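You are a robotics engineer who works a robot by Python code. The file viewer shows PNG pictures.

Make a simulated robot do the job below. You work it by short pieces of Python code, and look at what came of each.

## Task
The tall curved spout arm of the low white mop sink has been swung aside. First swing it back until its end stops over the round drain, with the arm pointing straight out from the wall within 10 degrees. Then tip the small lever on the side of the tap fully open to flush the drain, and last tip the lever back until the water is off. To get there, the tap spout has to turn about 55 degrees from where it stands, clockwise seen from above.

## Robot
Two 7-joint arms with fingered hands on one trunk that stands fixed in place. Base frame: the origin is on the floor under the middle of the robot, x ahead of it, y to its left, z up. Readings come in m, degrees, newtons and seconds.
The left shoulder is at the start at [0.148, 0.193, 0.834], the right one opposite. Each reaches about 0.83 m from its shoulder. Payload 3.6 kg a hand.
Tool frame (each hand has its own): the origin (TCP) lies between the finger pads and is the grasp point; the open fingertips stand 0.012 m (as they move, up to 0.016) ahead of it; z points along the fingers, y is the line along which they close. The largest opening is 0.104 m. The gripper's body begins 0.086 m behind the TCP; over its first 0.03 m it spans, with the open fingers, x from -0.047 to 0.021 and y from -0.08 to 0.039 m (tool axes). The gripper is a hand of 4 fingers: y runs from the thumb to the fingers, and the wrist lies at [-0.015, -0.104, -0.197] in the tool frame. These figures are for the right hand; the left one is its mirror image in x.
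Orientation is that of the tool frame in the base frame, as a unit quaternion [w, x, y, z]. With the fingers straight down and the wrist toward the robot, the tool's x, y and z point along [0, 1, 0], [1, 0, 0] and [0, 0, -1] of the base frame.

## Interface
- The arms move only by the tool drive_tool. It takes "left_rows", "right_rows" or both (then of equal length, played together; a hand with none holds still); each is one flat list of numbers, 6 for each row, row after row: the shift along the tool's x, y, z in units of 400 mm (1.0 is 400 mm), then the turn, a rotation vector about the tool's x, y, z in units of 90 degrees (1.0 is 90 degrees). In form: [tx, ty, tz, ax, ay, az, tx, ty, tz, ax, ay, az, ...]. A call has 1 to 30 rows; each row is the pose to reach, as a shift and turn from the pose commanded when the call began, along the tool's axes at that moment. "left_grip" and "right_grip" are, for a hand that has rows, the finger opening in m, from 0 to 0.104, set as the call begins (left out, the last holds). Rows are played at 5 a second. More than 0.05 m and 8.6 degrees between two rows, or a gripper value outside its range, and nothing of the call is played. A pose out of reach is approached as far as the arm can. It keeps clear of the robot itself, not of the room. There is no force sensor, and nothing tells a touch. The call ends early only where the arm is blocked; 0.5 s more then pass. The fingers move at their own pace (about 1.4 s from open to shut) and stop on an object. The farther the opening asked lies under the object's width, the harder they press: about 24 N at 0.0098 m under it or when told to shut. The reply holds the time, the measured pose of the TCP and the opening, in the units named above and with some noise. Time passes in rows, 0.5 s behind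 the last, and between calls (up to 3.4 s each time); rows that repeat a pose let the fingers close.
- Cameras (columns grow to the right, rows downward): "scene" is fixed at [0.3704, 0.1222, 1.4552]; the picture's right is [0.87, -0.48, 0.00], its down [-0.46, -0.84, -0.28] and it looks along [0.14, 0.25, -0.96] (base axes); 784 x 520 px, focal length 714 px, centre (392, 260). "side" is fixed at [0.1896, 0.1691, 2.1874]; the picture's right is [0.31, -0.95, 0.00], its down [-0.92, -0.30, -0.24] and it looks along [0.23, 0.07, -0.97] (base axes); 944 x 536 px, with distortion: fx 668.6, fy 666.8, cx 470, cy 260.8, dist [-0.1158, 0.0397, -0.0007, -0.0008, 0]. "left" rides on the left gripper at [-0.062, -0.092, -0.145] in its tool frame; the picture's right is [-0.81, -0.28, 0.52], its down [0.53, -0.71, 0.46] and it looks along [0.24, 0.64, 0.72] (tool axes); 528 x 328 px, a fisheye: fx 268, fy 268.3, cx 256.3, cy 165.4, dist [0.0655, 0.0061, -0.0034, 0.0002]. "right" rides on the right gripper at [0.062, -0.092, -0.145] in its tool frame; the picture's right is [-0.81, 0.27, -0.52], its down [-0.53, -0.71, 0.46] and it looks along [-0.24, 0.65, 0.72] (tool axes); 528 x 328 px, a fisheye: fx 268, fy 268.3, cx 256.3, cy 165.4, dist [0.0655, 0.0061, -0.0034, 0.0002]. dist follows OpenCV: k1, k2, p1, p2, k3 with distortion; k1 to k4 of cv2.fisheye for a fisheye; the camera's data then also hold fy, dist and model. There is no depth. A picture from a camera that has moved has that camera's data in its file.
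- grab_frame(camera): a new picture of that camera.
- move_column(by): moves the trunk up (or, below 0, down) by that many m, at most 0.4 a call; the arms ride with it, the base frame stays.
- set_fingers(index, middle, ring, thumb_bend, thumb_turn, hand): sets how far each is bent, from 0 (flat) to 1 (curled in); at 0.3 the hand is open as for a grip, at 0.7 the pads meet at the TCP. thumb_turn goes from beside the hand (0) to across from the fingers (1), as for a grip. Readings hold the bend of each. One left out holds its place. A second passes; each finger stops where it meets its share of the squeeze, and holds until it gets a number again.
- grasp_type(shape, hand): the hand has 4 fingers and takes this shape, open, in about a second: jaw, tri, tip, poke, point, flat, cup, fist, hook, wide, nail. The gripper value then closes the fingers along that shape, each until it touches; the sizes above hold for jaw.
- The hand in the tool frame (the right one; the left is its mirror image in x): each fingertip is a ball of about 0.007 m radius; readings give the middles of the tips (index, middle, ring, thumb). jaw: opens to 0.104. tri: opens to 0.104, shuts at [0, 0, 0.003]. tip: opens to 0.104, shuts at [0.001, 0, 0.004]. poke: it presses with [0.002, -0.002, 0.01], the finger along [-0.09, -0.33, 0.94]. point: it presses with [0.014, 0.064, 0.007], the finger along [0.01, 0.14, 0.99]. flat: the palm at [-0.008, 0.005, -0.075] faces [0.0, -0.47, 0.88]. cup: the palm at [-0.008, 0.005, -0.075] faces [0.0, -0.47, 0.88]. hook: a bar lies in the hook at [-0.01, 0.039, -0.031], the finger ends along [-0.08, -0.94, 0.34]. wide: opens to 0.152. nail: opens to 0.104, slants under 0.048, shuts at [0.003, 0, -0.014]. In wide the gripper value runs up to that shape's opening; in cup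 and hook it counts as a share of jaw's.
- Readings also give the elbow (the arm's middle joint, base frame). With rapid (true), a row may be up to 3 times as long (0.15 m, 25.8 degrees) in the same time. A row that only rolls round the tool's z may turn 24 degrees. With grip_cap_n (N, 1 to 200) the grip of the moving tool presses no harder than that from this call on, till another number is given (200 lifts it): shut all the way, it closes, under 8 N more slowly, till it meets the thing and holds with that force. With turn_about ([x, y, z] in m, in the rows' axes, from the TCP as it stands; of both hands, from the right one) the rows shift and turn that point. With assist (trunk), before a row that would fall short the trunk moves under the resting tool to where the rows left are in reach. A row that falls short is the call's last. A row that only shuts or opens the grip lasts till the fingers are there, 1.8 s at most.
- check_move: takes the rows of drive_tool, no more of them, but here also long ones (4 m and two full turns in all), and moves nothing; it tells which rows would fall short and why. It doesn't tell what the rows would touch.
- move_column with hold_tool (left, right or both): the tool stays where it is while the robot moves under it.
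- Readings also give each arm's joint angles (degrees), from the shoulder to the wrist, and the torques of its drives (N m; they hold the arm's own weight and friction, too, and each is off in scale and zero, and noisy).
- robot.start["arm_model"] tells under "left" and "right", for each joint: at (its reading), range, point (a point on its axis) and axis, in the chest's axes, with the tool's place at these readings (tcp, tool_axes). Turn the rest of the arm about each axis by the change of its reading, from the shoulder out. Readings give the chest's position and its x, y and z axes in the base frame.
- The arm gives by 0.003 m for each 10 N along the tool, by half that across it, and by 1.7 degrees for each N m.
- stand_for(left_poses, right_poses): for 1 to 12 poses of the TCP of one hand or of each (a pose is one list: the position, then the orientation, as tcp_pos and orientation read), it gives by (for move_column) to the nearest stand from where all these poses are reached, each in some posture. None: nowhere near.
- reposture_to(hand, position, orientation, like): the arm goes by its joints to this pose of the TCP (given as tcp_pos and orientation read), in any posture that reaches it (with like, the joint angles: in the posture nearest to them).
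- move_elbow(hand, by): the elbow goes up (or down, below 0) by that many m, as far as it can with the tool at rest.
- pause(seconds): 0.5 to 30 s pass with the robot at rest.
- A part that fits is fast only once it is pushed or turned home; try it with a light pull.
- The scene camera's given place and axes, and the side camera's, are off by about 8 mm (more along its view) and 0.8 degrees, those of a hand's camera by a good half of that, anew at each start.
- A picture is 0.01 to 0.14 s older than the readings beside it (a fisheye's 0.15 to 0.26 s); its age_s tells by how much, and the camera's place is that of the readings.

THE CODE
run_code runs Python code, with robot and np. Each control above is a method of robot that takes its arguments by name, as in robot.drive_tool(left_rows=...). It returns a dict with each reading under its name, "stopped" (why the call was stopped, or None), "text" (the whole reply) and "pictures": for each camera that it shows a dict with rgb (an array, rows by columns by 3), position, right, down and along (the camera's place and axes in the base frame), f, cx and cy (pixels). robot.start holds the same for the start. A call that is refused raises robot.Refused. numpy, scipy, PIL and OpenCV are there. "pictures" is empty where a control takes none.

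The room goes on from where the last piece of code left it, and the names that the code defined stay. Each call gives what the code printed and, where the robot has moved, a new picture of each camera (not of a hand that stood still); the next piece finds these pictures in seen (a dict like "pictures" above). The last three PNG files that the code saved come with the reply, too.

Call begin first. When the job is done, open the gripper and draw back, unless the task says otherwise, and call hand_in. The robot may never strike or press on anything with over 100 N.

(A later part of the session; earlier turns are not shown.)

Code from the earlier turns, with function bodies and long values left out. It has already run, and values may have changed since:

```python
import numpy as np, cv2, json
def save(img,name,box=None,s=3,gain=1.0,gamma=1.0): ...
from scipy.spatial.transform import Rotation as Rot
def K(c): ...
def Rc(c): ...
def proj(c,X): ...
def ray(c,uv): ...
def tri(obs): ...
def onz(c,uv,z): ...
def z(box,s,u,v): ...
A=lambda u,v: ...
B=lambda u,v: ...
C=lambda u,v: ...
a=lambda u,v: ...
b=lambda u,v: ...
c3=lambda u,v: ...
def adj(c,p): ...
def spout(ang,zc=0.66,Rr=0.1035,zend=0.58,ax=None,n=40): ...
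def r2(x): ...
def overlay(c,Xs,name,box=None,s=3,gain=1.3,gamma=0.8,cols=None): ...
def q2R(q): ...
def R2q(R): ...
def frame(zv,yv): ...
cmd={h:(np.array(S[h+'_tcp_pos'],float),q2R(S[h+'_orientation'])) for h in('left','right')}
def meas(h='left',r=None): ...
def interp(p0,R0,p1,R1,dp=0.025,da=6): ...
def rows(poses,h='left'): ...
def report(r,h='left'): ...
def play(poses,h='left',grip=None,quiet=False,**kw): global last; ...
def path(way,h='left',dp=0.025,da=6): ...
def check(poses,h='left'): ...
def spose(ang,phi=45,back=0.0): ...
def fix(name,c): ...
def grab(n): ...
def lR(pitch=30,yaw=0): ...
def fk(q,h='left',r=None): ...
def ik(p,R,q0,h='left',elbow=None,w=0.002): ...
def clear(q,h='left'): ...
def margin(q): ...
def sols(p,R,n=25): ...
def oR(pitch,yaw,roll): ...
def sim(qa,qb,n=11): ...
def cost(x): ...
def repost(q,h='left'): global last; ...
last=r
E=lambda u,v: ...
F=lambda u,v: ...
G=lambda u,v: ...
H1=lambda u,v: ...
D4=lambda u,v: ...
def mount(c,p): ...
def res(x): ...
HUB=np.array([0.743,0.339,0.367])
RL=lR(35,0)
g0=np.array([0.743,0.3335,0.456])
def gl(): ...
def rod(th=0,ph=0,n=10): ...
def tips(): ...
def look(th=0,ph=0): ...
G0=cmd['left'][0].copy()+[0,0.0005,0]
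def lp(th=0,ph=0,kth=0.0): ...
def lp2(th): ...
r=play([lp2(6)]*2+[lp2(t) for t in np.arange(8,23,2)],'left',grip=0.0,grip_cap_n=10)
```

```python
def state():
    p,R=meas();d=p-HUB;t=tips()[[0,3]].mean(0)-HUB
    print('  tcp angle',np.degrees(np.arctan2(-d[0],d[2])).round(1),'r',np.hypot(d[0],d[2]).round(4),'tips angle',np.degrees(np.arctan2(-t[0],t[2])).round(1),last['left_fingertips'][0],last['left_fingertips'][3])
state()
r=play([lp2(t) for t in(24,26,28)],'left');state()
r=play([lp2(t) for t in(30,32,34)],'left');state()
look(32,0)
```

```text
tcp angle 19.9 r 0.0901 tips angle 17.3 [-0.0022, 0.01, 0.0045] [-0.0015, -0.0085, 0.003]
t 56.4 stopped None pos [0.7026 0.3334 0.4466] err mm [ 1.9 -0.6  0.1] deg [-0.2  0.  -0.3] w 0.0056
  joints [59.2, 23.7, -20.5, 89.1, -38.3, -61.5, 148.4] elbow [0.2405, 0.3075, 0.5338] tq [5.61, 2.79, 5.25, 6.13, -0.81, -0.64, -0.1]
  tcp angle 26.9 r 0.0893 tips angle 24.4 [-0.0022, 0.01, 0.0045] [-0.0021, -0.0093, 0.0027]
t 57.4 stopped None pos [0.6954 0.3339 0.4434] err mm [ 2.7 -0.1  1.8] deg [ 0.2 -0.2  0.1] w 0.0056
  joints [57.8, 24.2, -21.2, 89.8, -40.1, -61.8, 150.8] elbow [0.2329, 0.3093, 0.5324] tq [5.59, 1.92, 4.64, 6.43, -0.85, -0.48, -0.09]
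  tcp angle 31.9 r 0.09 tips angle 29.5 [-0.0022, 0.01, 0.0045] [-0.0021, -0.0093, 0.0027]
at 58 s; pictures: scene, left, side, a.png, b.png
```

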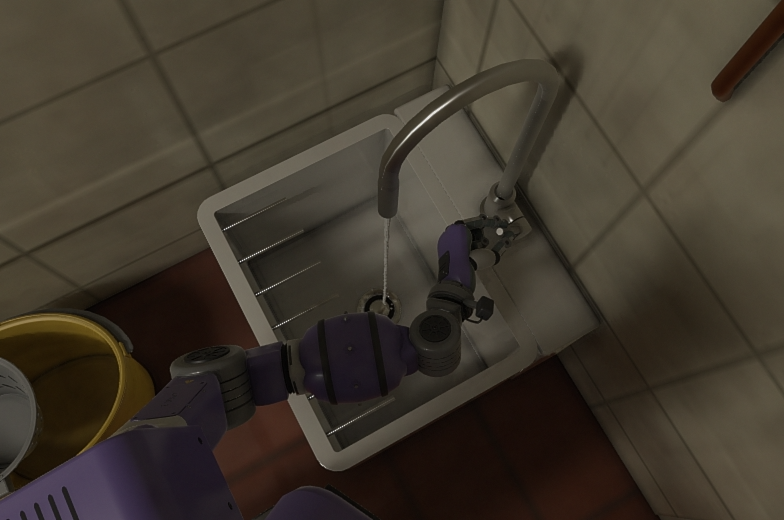

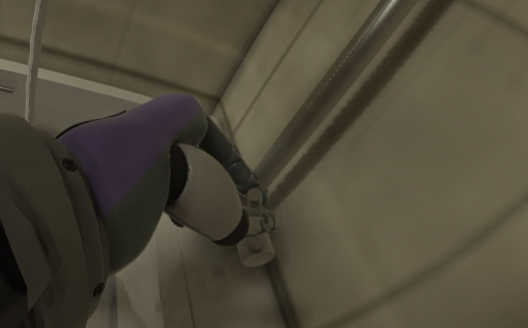

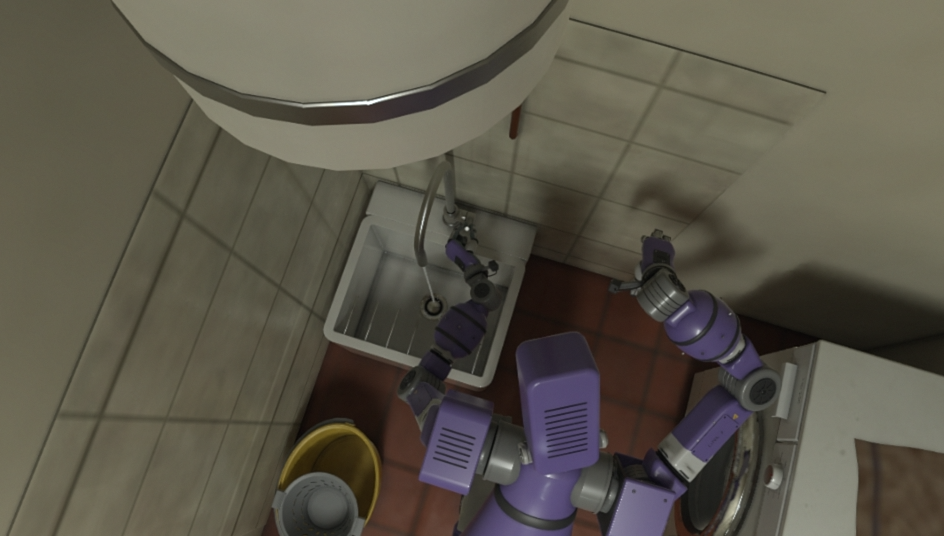

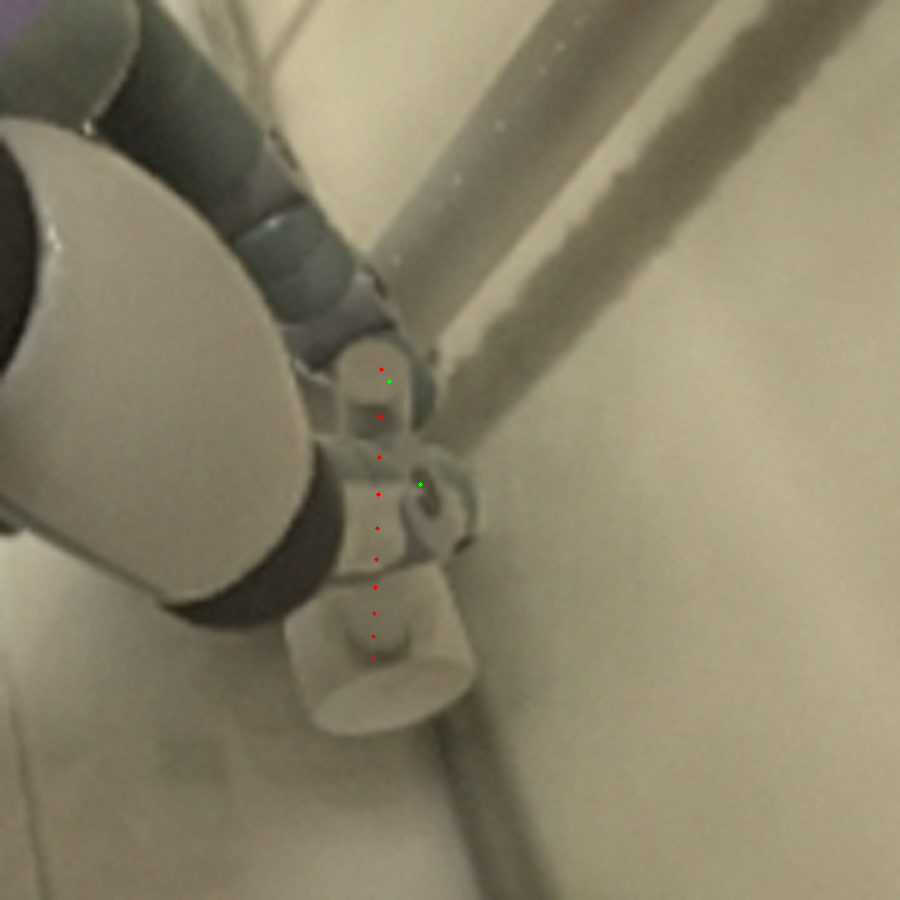

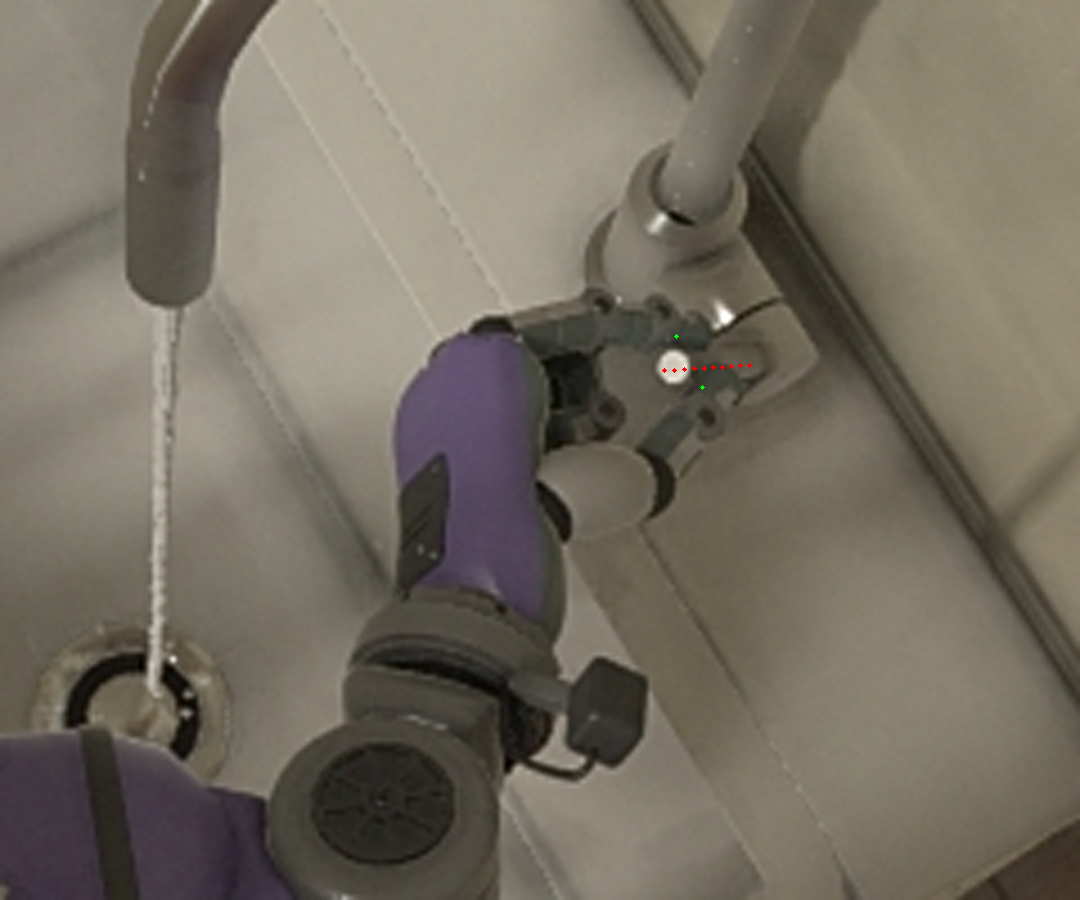

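```python
def lp2(th):
    Rm=Rot.from_euler('y',-th,degrees=True).as_matrix()
    return HUB+Rm@(G0-HUB),lR(35-min(th,6)-np.clip(th-6,0,28)*0.12,0)
r=play([lp2(t) for t in(36,38,40)],'left');state()
if np.linalg.norm(meas()[0]-cmd['left'][0])<0.0045:
    r=play([lp2(t) for t in(42,44,46)],'left');state()
look(44,0)
```

```text
t 58.7 stopped None pos [0.6874 0.3334 0.4368] err mm [ 2.3 -0.6  0.9] deg [ 0.3 -0.2  0.2] w 0.0045
  joints [56.5, 24.3, -21.0, 90.3, -40.9, -61.6, 151.7] elbow [0.2277, 0.3075, 0.5312] tq [4.86, 2.13, 4.03, 5.73, -0.42, -0.5, -0.25]
  tcp angle 38.5 r 0.0892 tips angle 36.2 [-0.0025, 0.0098, 0.0038] [-0.0021, -0.0093, 0.0027]
t 59.8 stopped None pos [0.6828 0.3355 0.4328] err mm [4.5 1.5 3.3] deg [-0.  -0.5  0.3] w 0.0041
  joints [55.2, 24.3, -20.7, 90.6, -41.7, -61.0, 152.7] elbow [0.2221, 0.3117, 0.5323] tq [2.23, 1.34, 2.39, 4.5, 0.44, -0.71, -0.43]
  tcp angle 42.5 r 0.0892 tips angle 38.8 [-0.002, 0.0107, 0.0061] [-0.0058, -0.0102, 0.0036]
at 60 s; pictures: scene, left, side, a.png, b.png
```

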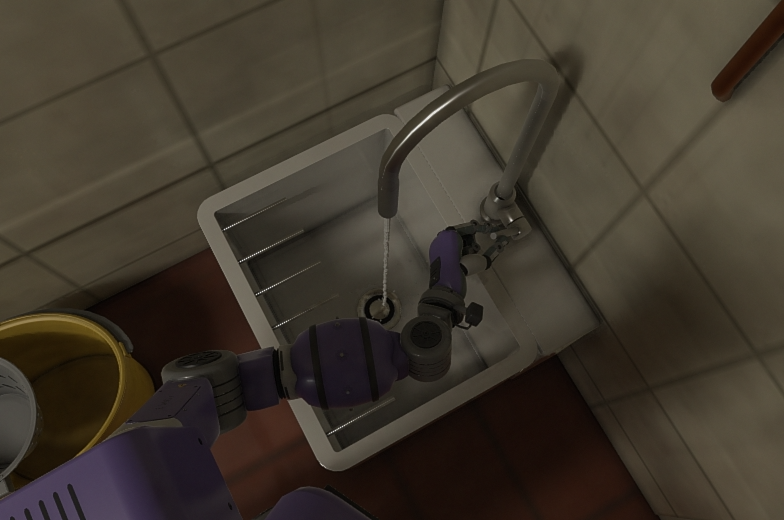

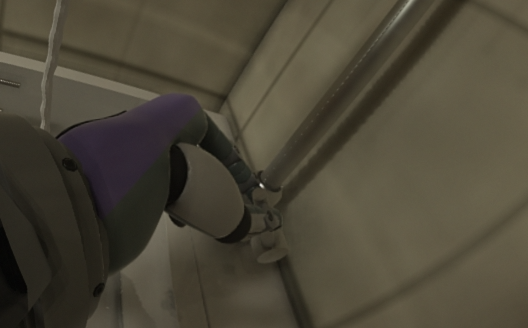

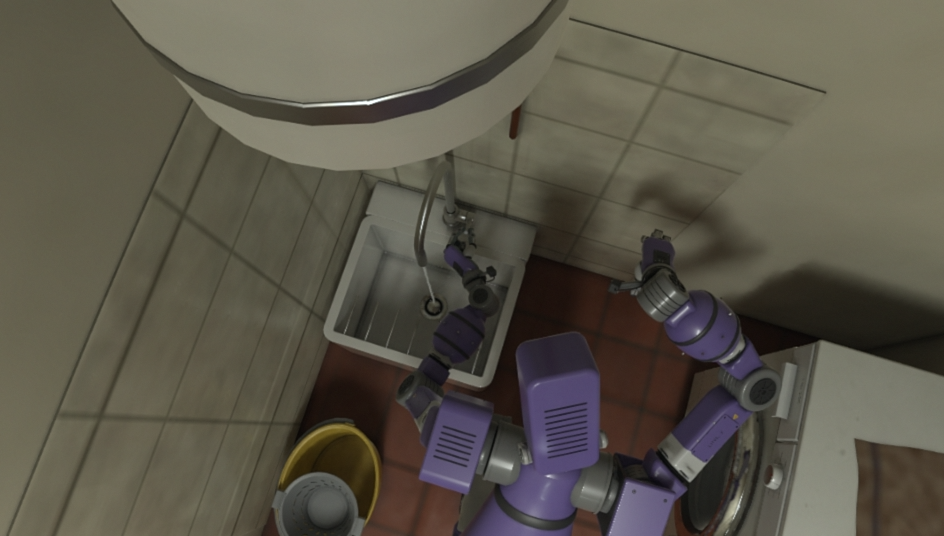

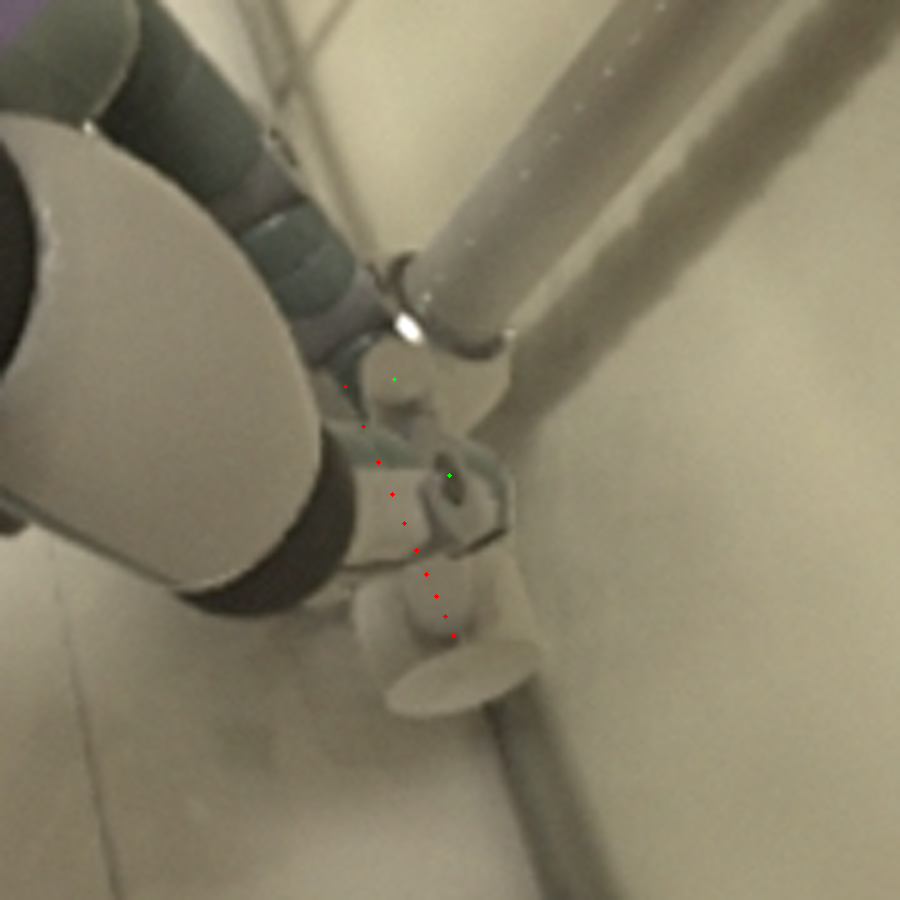

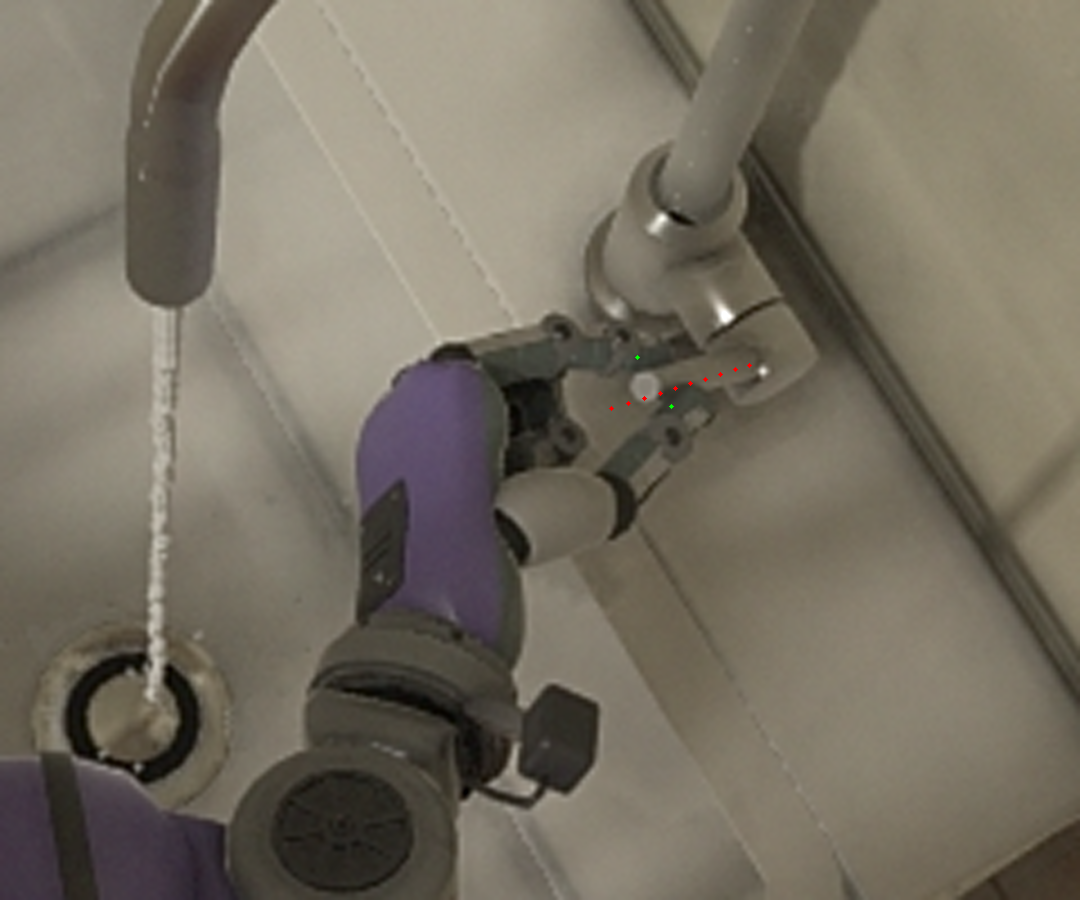

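```python
s1=grab('scene')
r=play([lp2(t) for t in(47,48,48)],'left');state()
s2=grab('scene')
im=np.hstack([s1['rgb'][205:265,465:535],s2['rgb'][205:265,465:535]])
save(im,'a.png',None,10,1.5,0.8)
```

```text
t 60.8 stopped None pos [0.6762 0.3326 0.4279] err mm [ 0.1 -1.4  0.7] deg [-0.3 -0.1  0.2] w 0.0002
  joints [54.2, 24.3, -20.6, 91.1, -41.8, -61.1, 152.9] elbow [0.2179, 0.3126, 0.529] tq [7.33, 2.66, 5.25, 7.5, -1.1, 0.26, -0.08]
  tcp angle 47.6 r 0.0904 tips angle 46.9 [-0.0009, 0.0077, 0.0045] [0.0006, -0.0061, 0.0027]
at 61 s; pictures: scene, left, side, a.png
```

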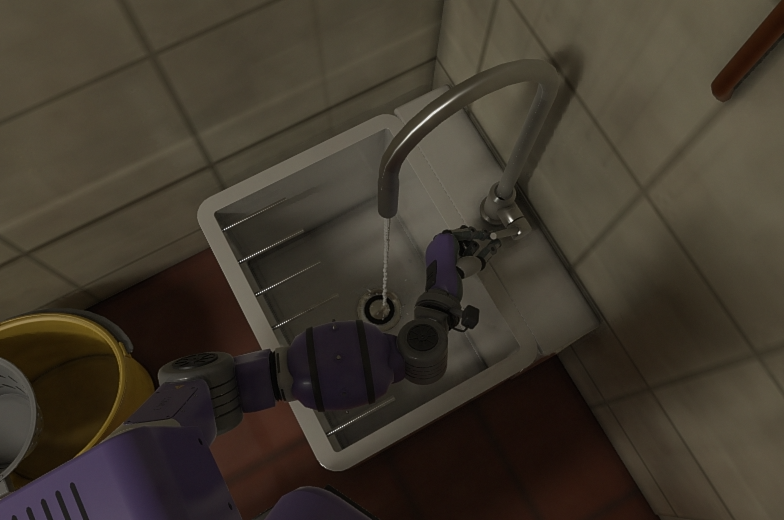

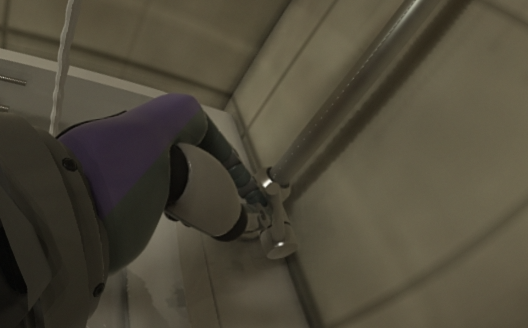

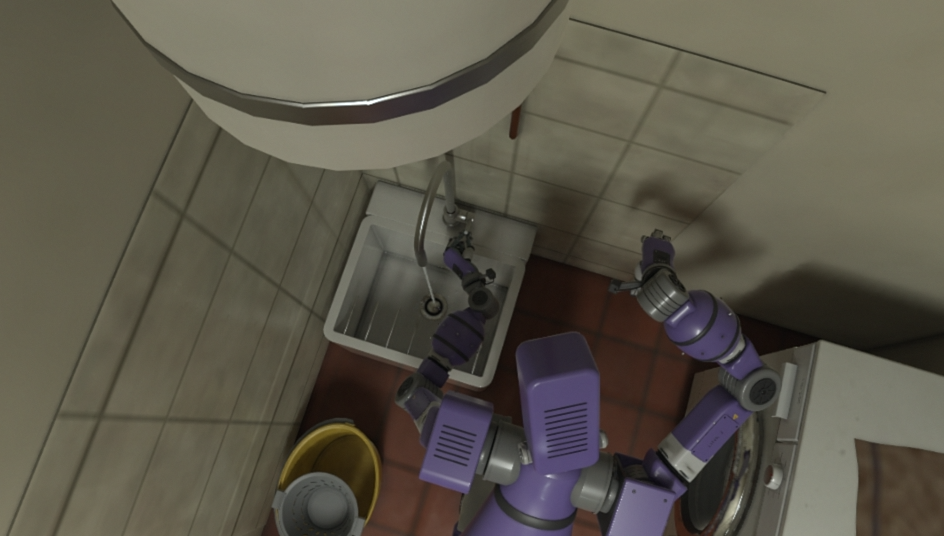

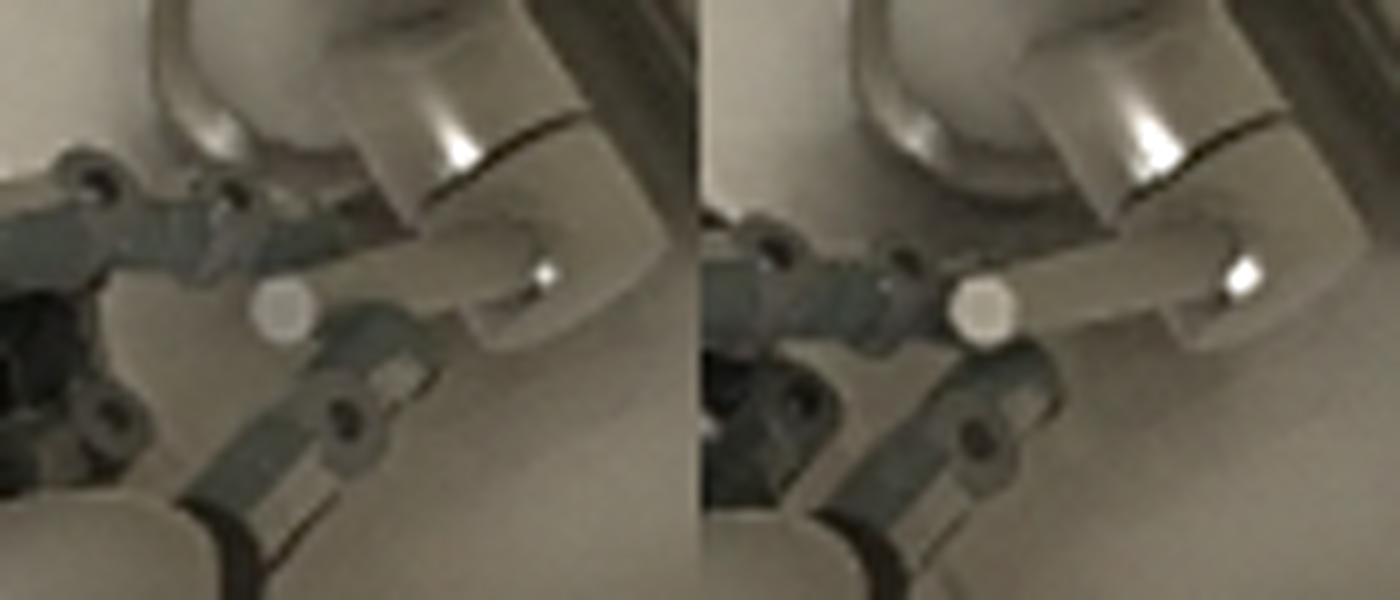

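```python
r=play([lp2(48)]*2,'left',grip=0.028)
r=play([lp2(t) for t in(44,40,37,36.5)],'left');state()
r=play([lp2(36.5)]*4,'left',grip=0.0,grip_cap_n=18);state()
s1=grab('scene')
r=play([lp2(t) for t in(38.5,40.5,42.5,44.5)],'left');state()
s2=grab('scene')
im=np.hstack([s1['rgb'][205:265,465:535],s2['rgb'][205:265,465:535]])
save(im,'a.png',None,10,1.5,0.8)
```

```text
t 62.1 stopped None pos [0.6763 0.3327 0.4279] err mm [ 0.2 -1.3  0.7] deg [-0.1  0.1  0.1] w 0.0263
  joints [54.2, 24.3, -20.6, 91.1, -41.8, -61.1, 152.9] elbow [0.2163, 0.3118, 0.5343] tq [7.16, 2.5, 5.25, 7.32, -1.09, 0.15, -0.06]
t 63.3 stopped None pos [0.6895 0.3335 0.4406] err mm [ 0.  -0.5  1.3] deg [-0.1 -0.1  0.2] w 0.0263
  joints [57.0, 24.9, -21.5, 90.7, -39.6, -62.2, 151.5] elbow [0.2304, 0.3133, 0.5305] tq [8.22, 2.81, 5.62, 7.04, -0.97, 0.21, -0.11]
  tcp angle 36.0 r 0.091 tips angle 34.7 [-0.0009, 0.0212, 0.0042] [0.0003, -0.0221, 0.0029]
t 65.6 stopped None pos [0.691  0.3344 0.4404] err mm [1.5 0.4 1.1] deg [-0.1 -0.1  0.2] w 0.0001
  joints [57.2, 25.0, -21.5, 90.7, -39.6, -62.2, 151.4] elbow [0.2312, 0.3142, 0.5342] tq [5.37, 2.28, 3.94, 5.65, -0.31, -0.19, -0.15]
  tcp angle 35.3 r 0.09 tips angle 33.3 [-0.0022, 0.0044, 0.0033] [-0.001, -0.0086, 0.0034]
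t 66.9 stopped None pos [0.6918 0.3341 0.4421] err mm [11.9  0.1 10.9] deg [ 0.2 -1.  -0.1] w 0.0016
  joints [56.8, 24.7, -21.3, 90.4, -40.8, -61.3, 152.5] elbow [0.2282, 0.3133, 0.5326] tq [-6.9, 0.88, -0.56, -2.15, 2.55, -3.07, -0.8]
  tcp angle 34.3 r 0.0909 tips angle 32.4 [-0.0016, 0.0032, 0.0025] [-0.0025, -0.0035, 0.0023]
at 67 s; pictures: scene, left, side, a.png
```

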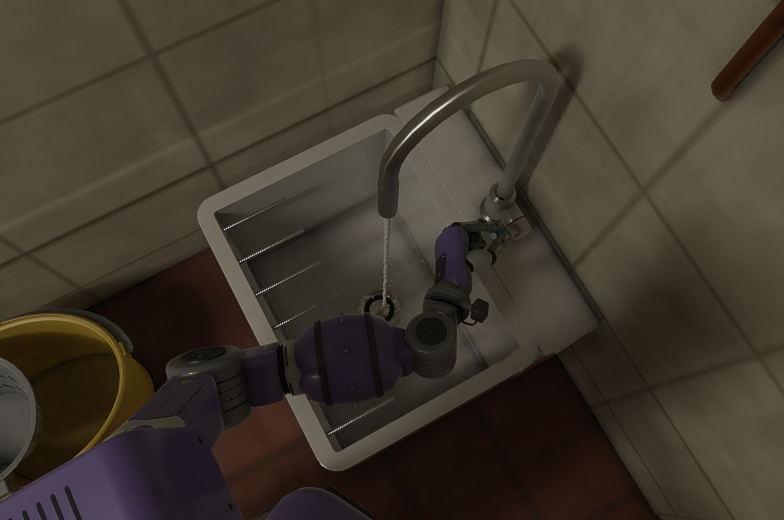

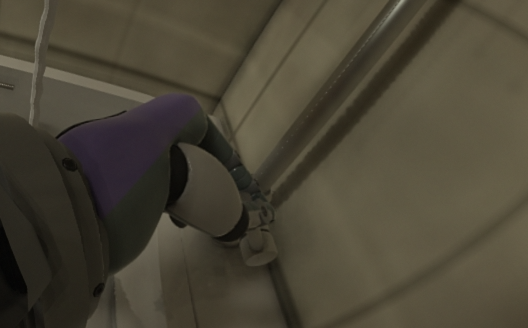

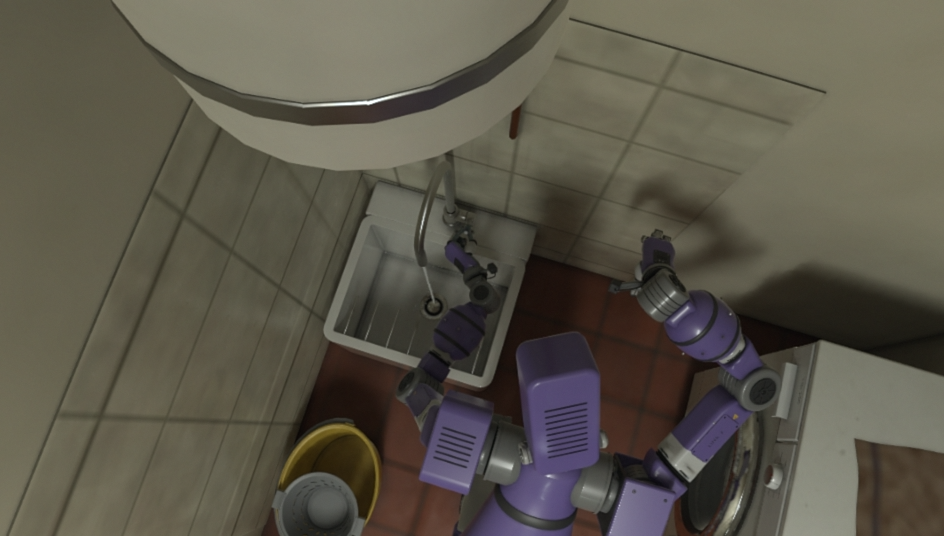

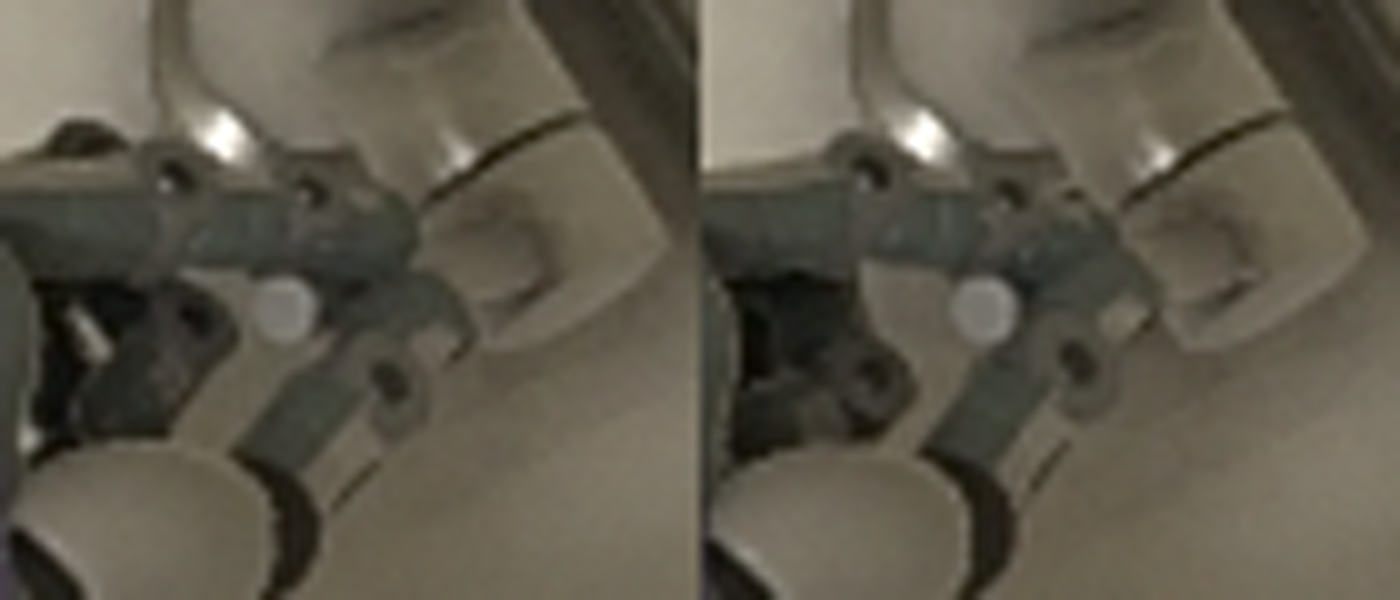

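```python
r=play([lp2(t) for t in(40,36,34)],'left');state()
r=play([lp2(34)]*2,'left',grip=0.028,grip_cap_n=10)
r=play([lp2(t) for t in(37,40,41)],'left');state()
r=play([lp2(41)]*4,'left',grip=0.0,grip_cap_n=10);state()
r=play([lp2(t) for t in np.arange(39,10,-2)],'left');state()
look(12,0)
```

```text
t 68.0 stopped None pos [0.6945 0.3331 0.4406] err mm [ 1.8 -0.9 -1. ] deg [-0.1 -0.1  0.1] w 0.0016
  joints [57.5, 24.4, -21.2, 90.3, -39.6, -62.0, 150.8] elbow [0.2332, 0.314, 0.5351] tq [6.14, 2.37, 4.89, 5.74, -0.51, -0.3, -0.2]
  tcp angle 33.4 r 0.0881 tips angle 31.7 [-0.0024, 0.0026, 0.0018] [-0.0017, -0.004, 0.0016]
t 69.3 stopped None pos [0.6924 0.335  0.4417] err mm [-0.3  1.   0.1] deg [-0.1  0.   0.2] w 0.0275
  joints [57.4, 24.5, -21.1, 90.4, -39.6, -62.0, 150.8] elbow [0.2302, 0.3122, 0.5321] tq [8.51, 2.69, 5.32, 7.18, -1.13, 0.18, -0.06]
t 70.2 stopped None pos [0.6839 0.335  0.4336] err mm [-0.1  1.  -1.3] deg [-0.1  0.   0.2] w 0.0275
  joints [55.8, 24.5, -20.9, 90.8, -40.6, -61.6, 151.9] elbow [0.225, 0.3107, 0.5282] tq [7.47, 2.5, 5.36, 7.48, -1.17, 0.22, -0.03]
  tcp angle 41.6 r 0.089 tips angle 40.7 [0.0002, 0.0213, 0.0038] [-0.0003, -0.0221, 0.0031]
t 72.5 stopped None pos [0.6839 0.3355 0.4335] err mm [-0.1  1.5 -1.4] deg [-0.1  0.   0.2] w 0.0061
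  joints [55.8, 24.5, -20.9, 90.8, -40.6, -61.6, 151.9] elbow [0.2233, 0.3127, 0.5293] tq [8.05, 1.93, 3.94, 8.64, -0.98, 0.63, -0.08]
  tcp angle 41.6 r 0.089 tips angle 40.4 [-0.0016, 0.0109, 0.0036] [0.0003, -0.0113, 0.0031]
t 76.0 stopped None pos [0.7242 0.3344 0.4543] err mm [-1.6  0.4 -1. ] deg [-0.1 -0.2  0.1] w 0.0001
  joints [64.1, 23.3, -21.6, 85.7, -35.2, -62.7, 145.4] elbow [0.2664, 0.3067, 0.5412] tq [10.79, 2.08, 5.28, 7.35, -1.37, 0.54, -0.05]
  tcp angle 12.2 r 0.0893 tips angle 9.3 [-0.0093, -0.0001, 0.0035] [0.0012, -0.0034, 0.0016]
at 76 s; pictures: scene, left, side, a.png, b.png
```

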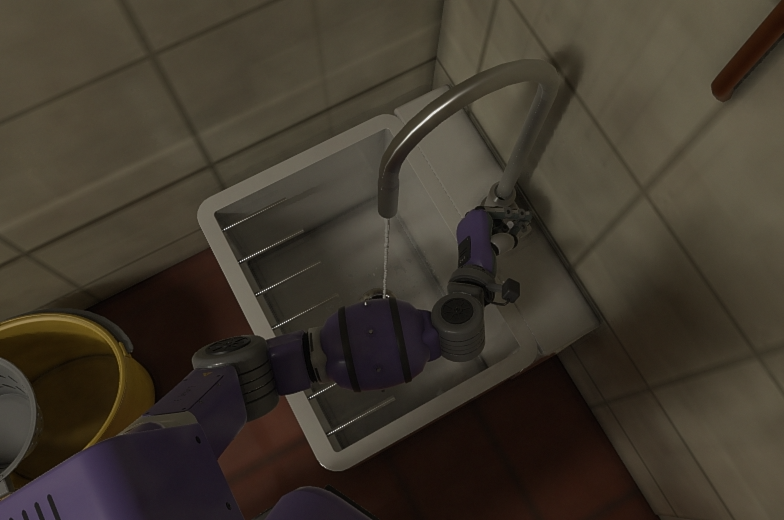

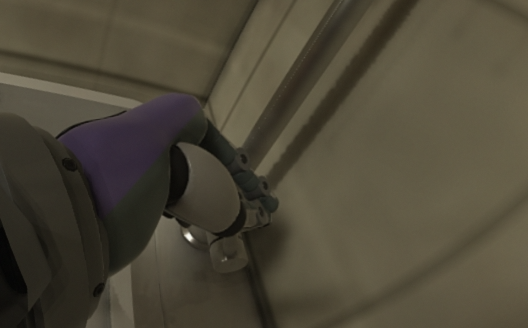

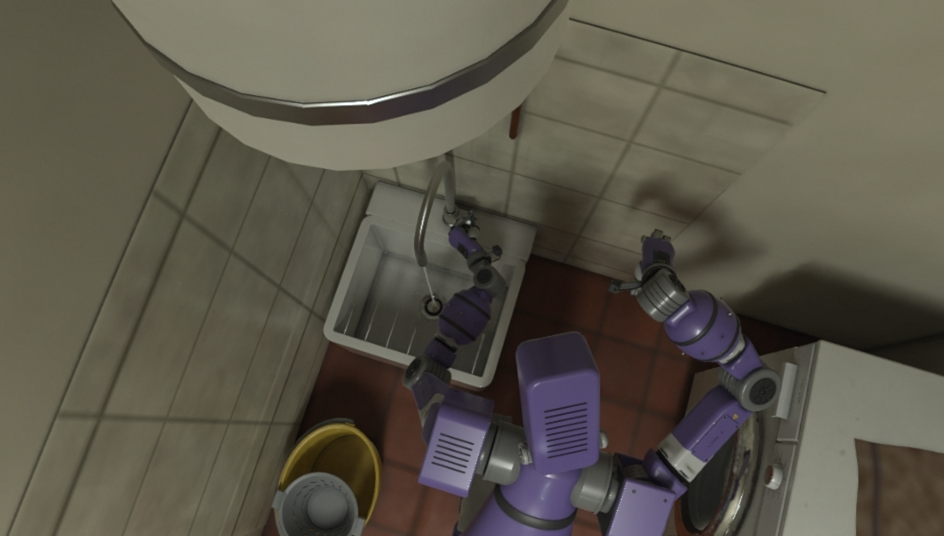

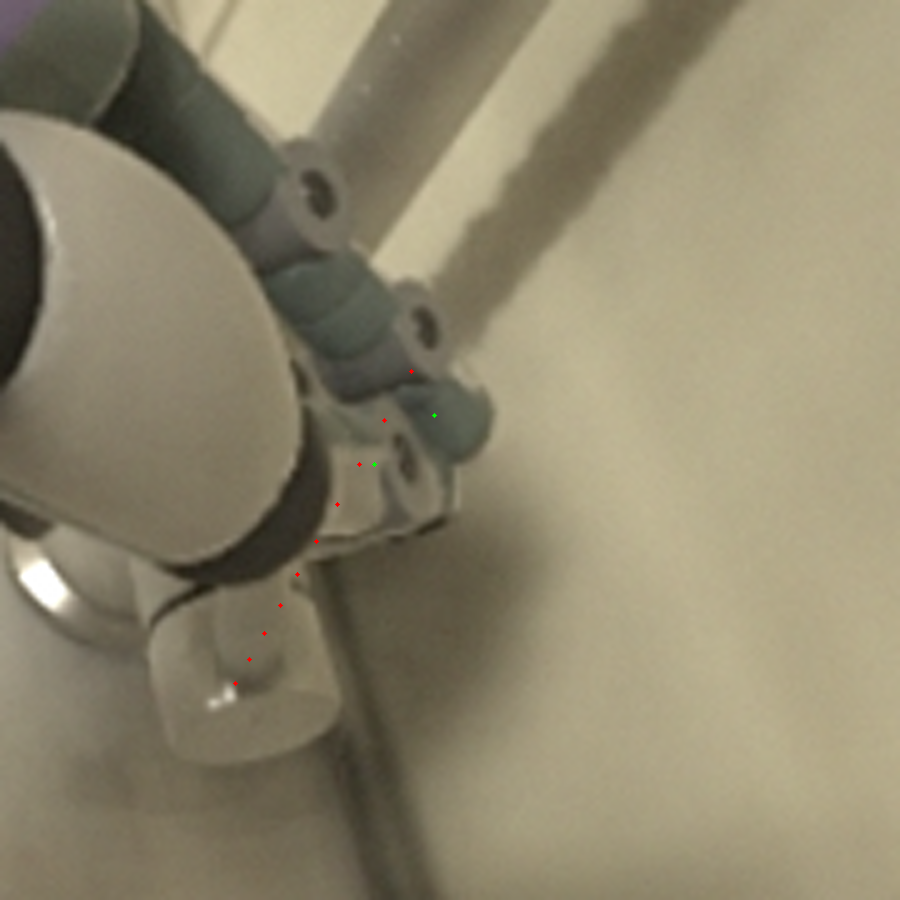

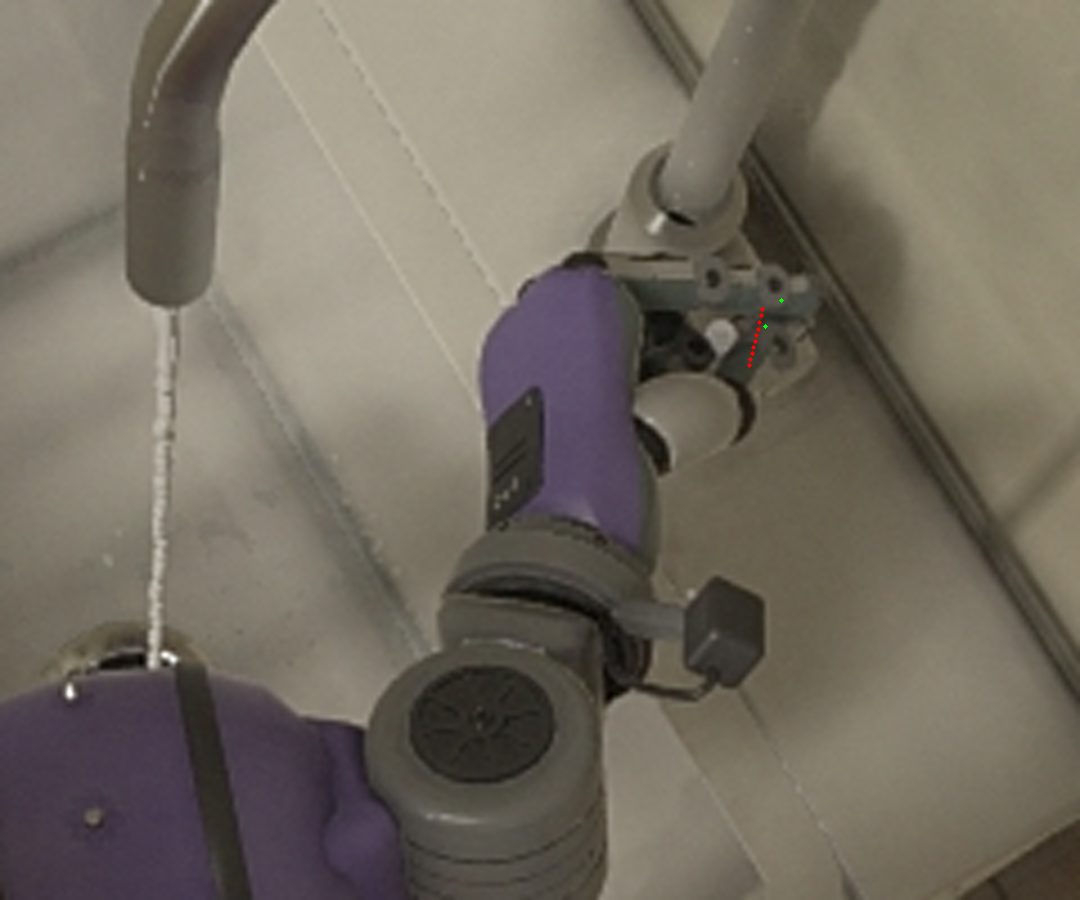

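```python
r=play([lp2(12)]*2,'left',grip=0.028)
r=play([lp2(t) for t in(18,24,30,36,41)],'left');state()
r=play([lp2(41)]*2,'left',grip=0.0,grip_cap_n=24);state()
s1=grab('scene')
r=play([lp2(t) for t in np.arange(38,15,-2)],'left');state()
s2=grab('scene')
im=np.hstack([s1['rgb'][195:265,465:545],s2['rgb'][195:265,465:545]])
save(im,'c.png',None,9,1.5,0.8)
look(8,0)
```

```text
t 77.0 stopped None pos [0.7226 0.3335 0.4547] err mm [-1.7 -0.5 -0.3] deg [-0.1 -0.   0.2] w 0.0269
  joints [63.9, 23.3, -21.6, 85.9, -35.4, -63.0, 145.4] elbow [0.2653, 0.3047, 0.5439] tq [10.75, 2.74, 5.98, 8.13, -1.37, 0.74, 0.01]
t 78.6 stopped None pos [0.683  0.3349 0.4345] err mm [-1.   0.9 -0.4] deg [-0.1  0.2 -0.1] w 0.0297
  joints [55.8, 25.0, -21.3, 91.2, -40.0, -62.0, 151.8] elbow [0.2265, 0.3143, 0.5326] tq [7.32, 2.33, 5.22, 7.44, -1.11, 0.08, -0.11]
  tcp angle 41.6 r 0.0903 tips angle 40.9 [-0.0004, 0.0221, 0.004] [0.0007, -0.0216, 0.0028]
t 80.3 stopped None pos [0.683  0.3346 0.4343] err mm [-1.   0.6 -0.6] deg [-0.1  0.2 -0.1] w 0.0
  joints [55.8, 25.0, -21.3, 91.2, -40.0, -62.0, 151.7] elbow [0.223, 0.3156, 0.5295] tq [7.72, 2.64, 5.32, 7.13, -1.1, 0.16, -0.05]
  tcp angle 41.7 r 0.0902 tips angle 40.4 [-0.002, 0.0018, 0.004] [0.0009, -0.007, 0.0037]
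t 83.2 stopped None pos [0.7151 0.3315 0.4535] err mm [-3.1 -2.5 -0. ] deg [-0.2 -0.1 -0.3] w 0.0
  joints [62.1, 23.3, -21.1, 87.7, -36.0, -62.6, 145.8] elbow [0.2531, 0.306, 0.539] tq [11.23, 4.82, 9.62, 6.75, -1.98, -0.01, 0.07]
  tcp angle 17.9 r 0.0909 tips angle 19.9 [-0.0038, -0.0142, -0.003] [0.0087, 0.0031, -0.0013]
at 84 s; pictures: scene, left, side, c.png, a.png, b.png
```

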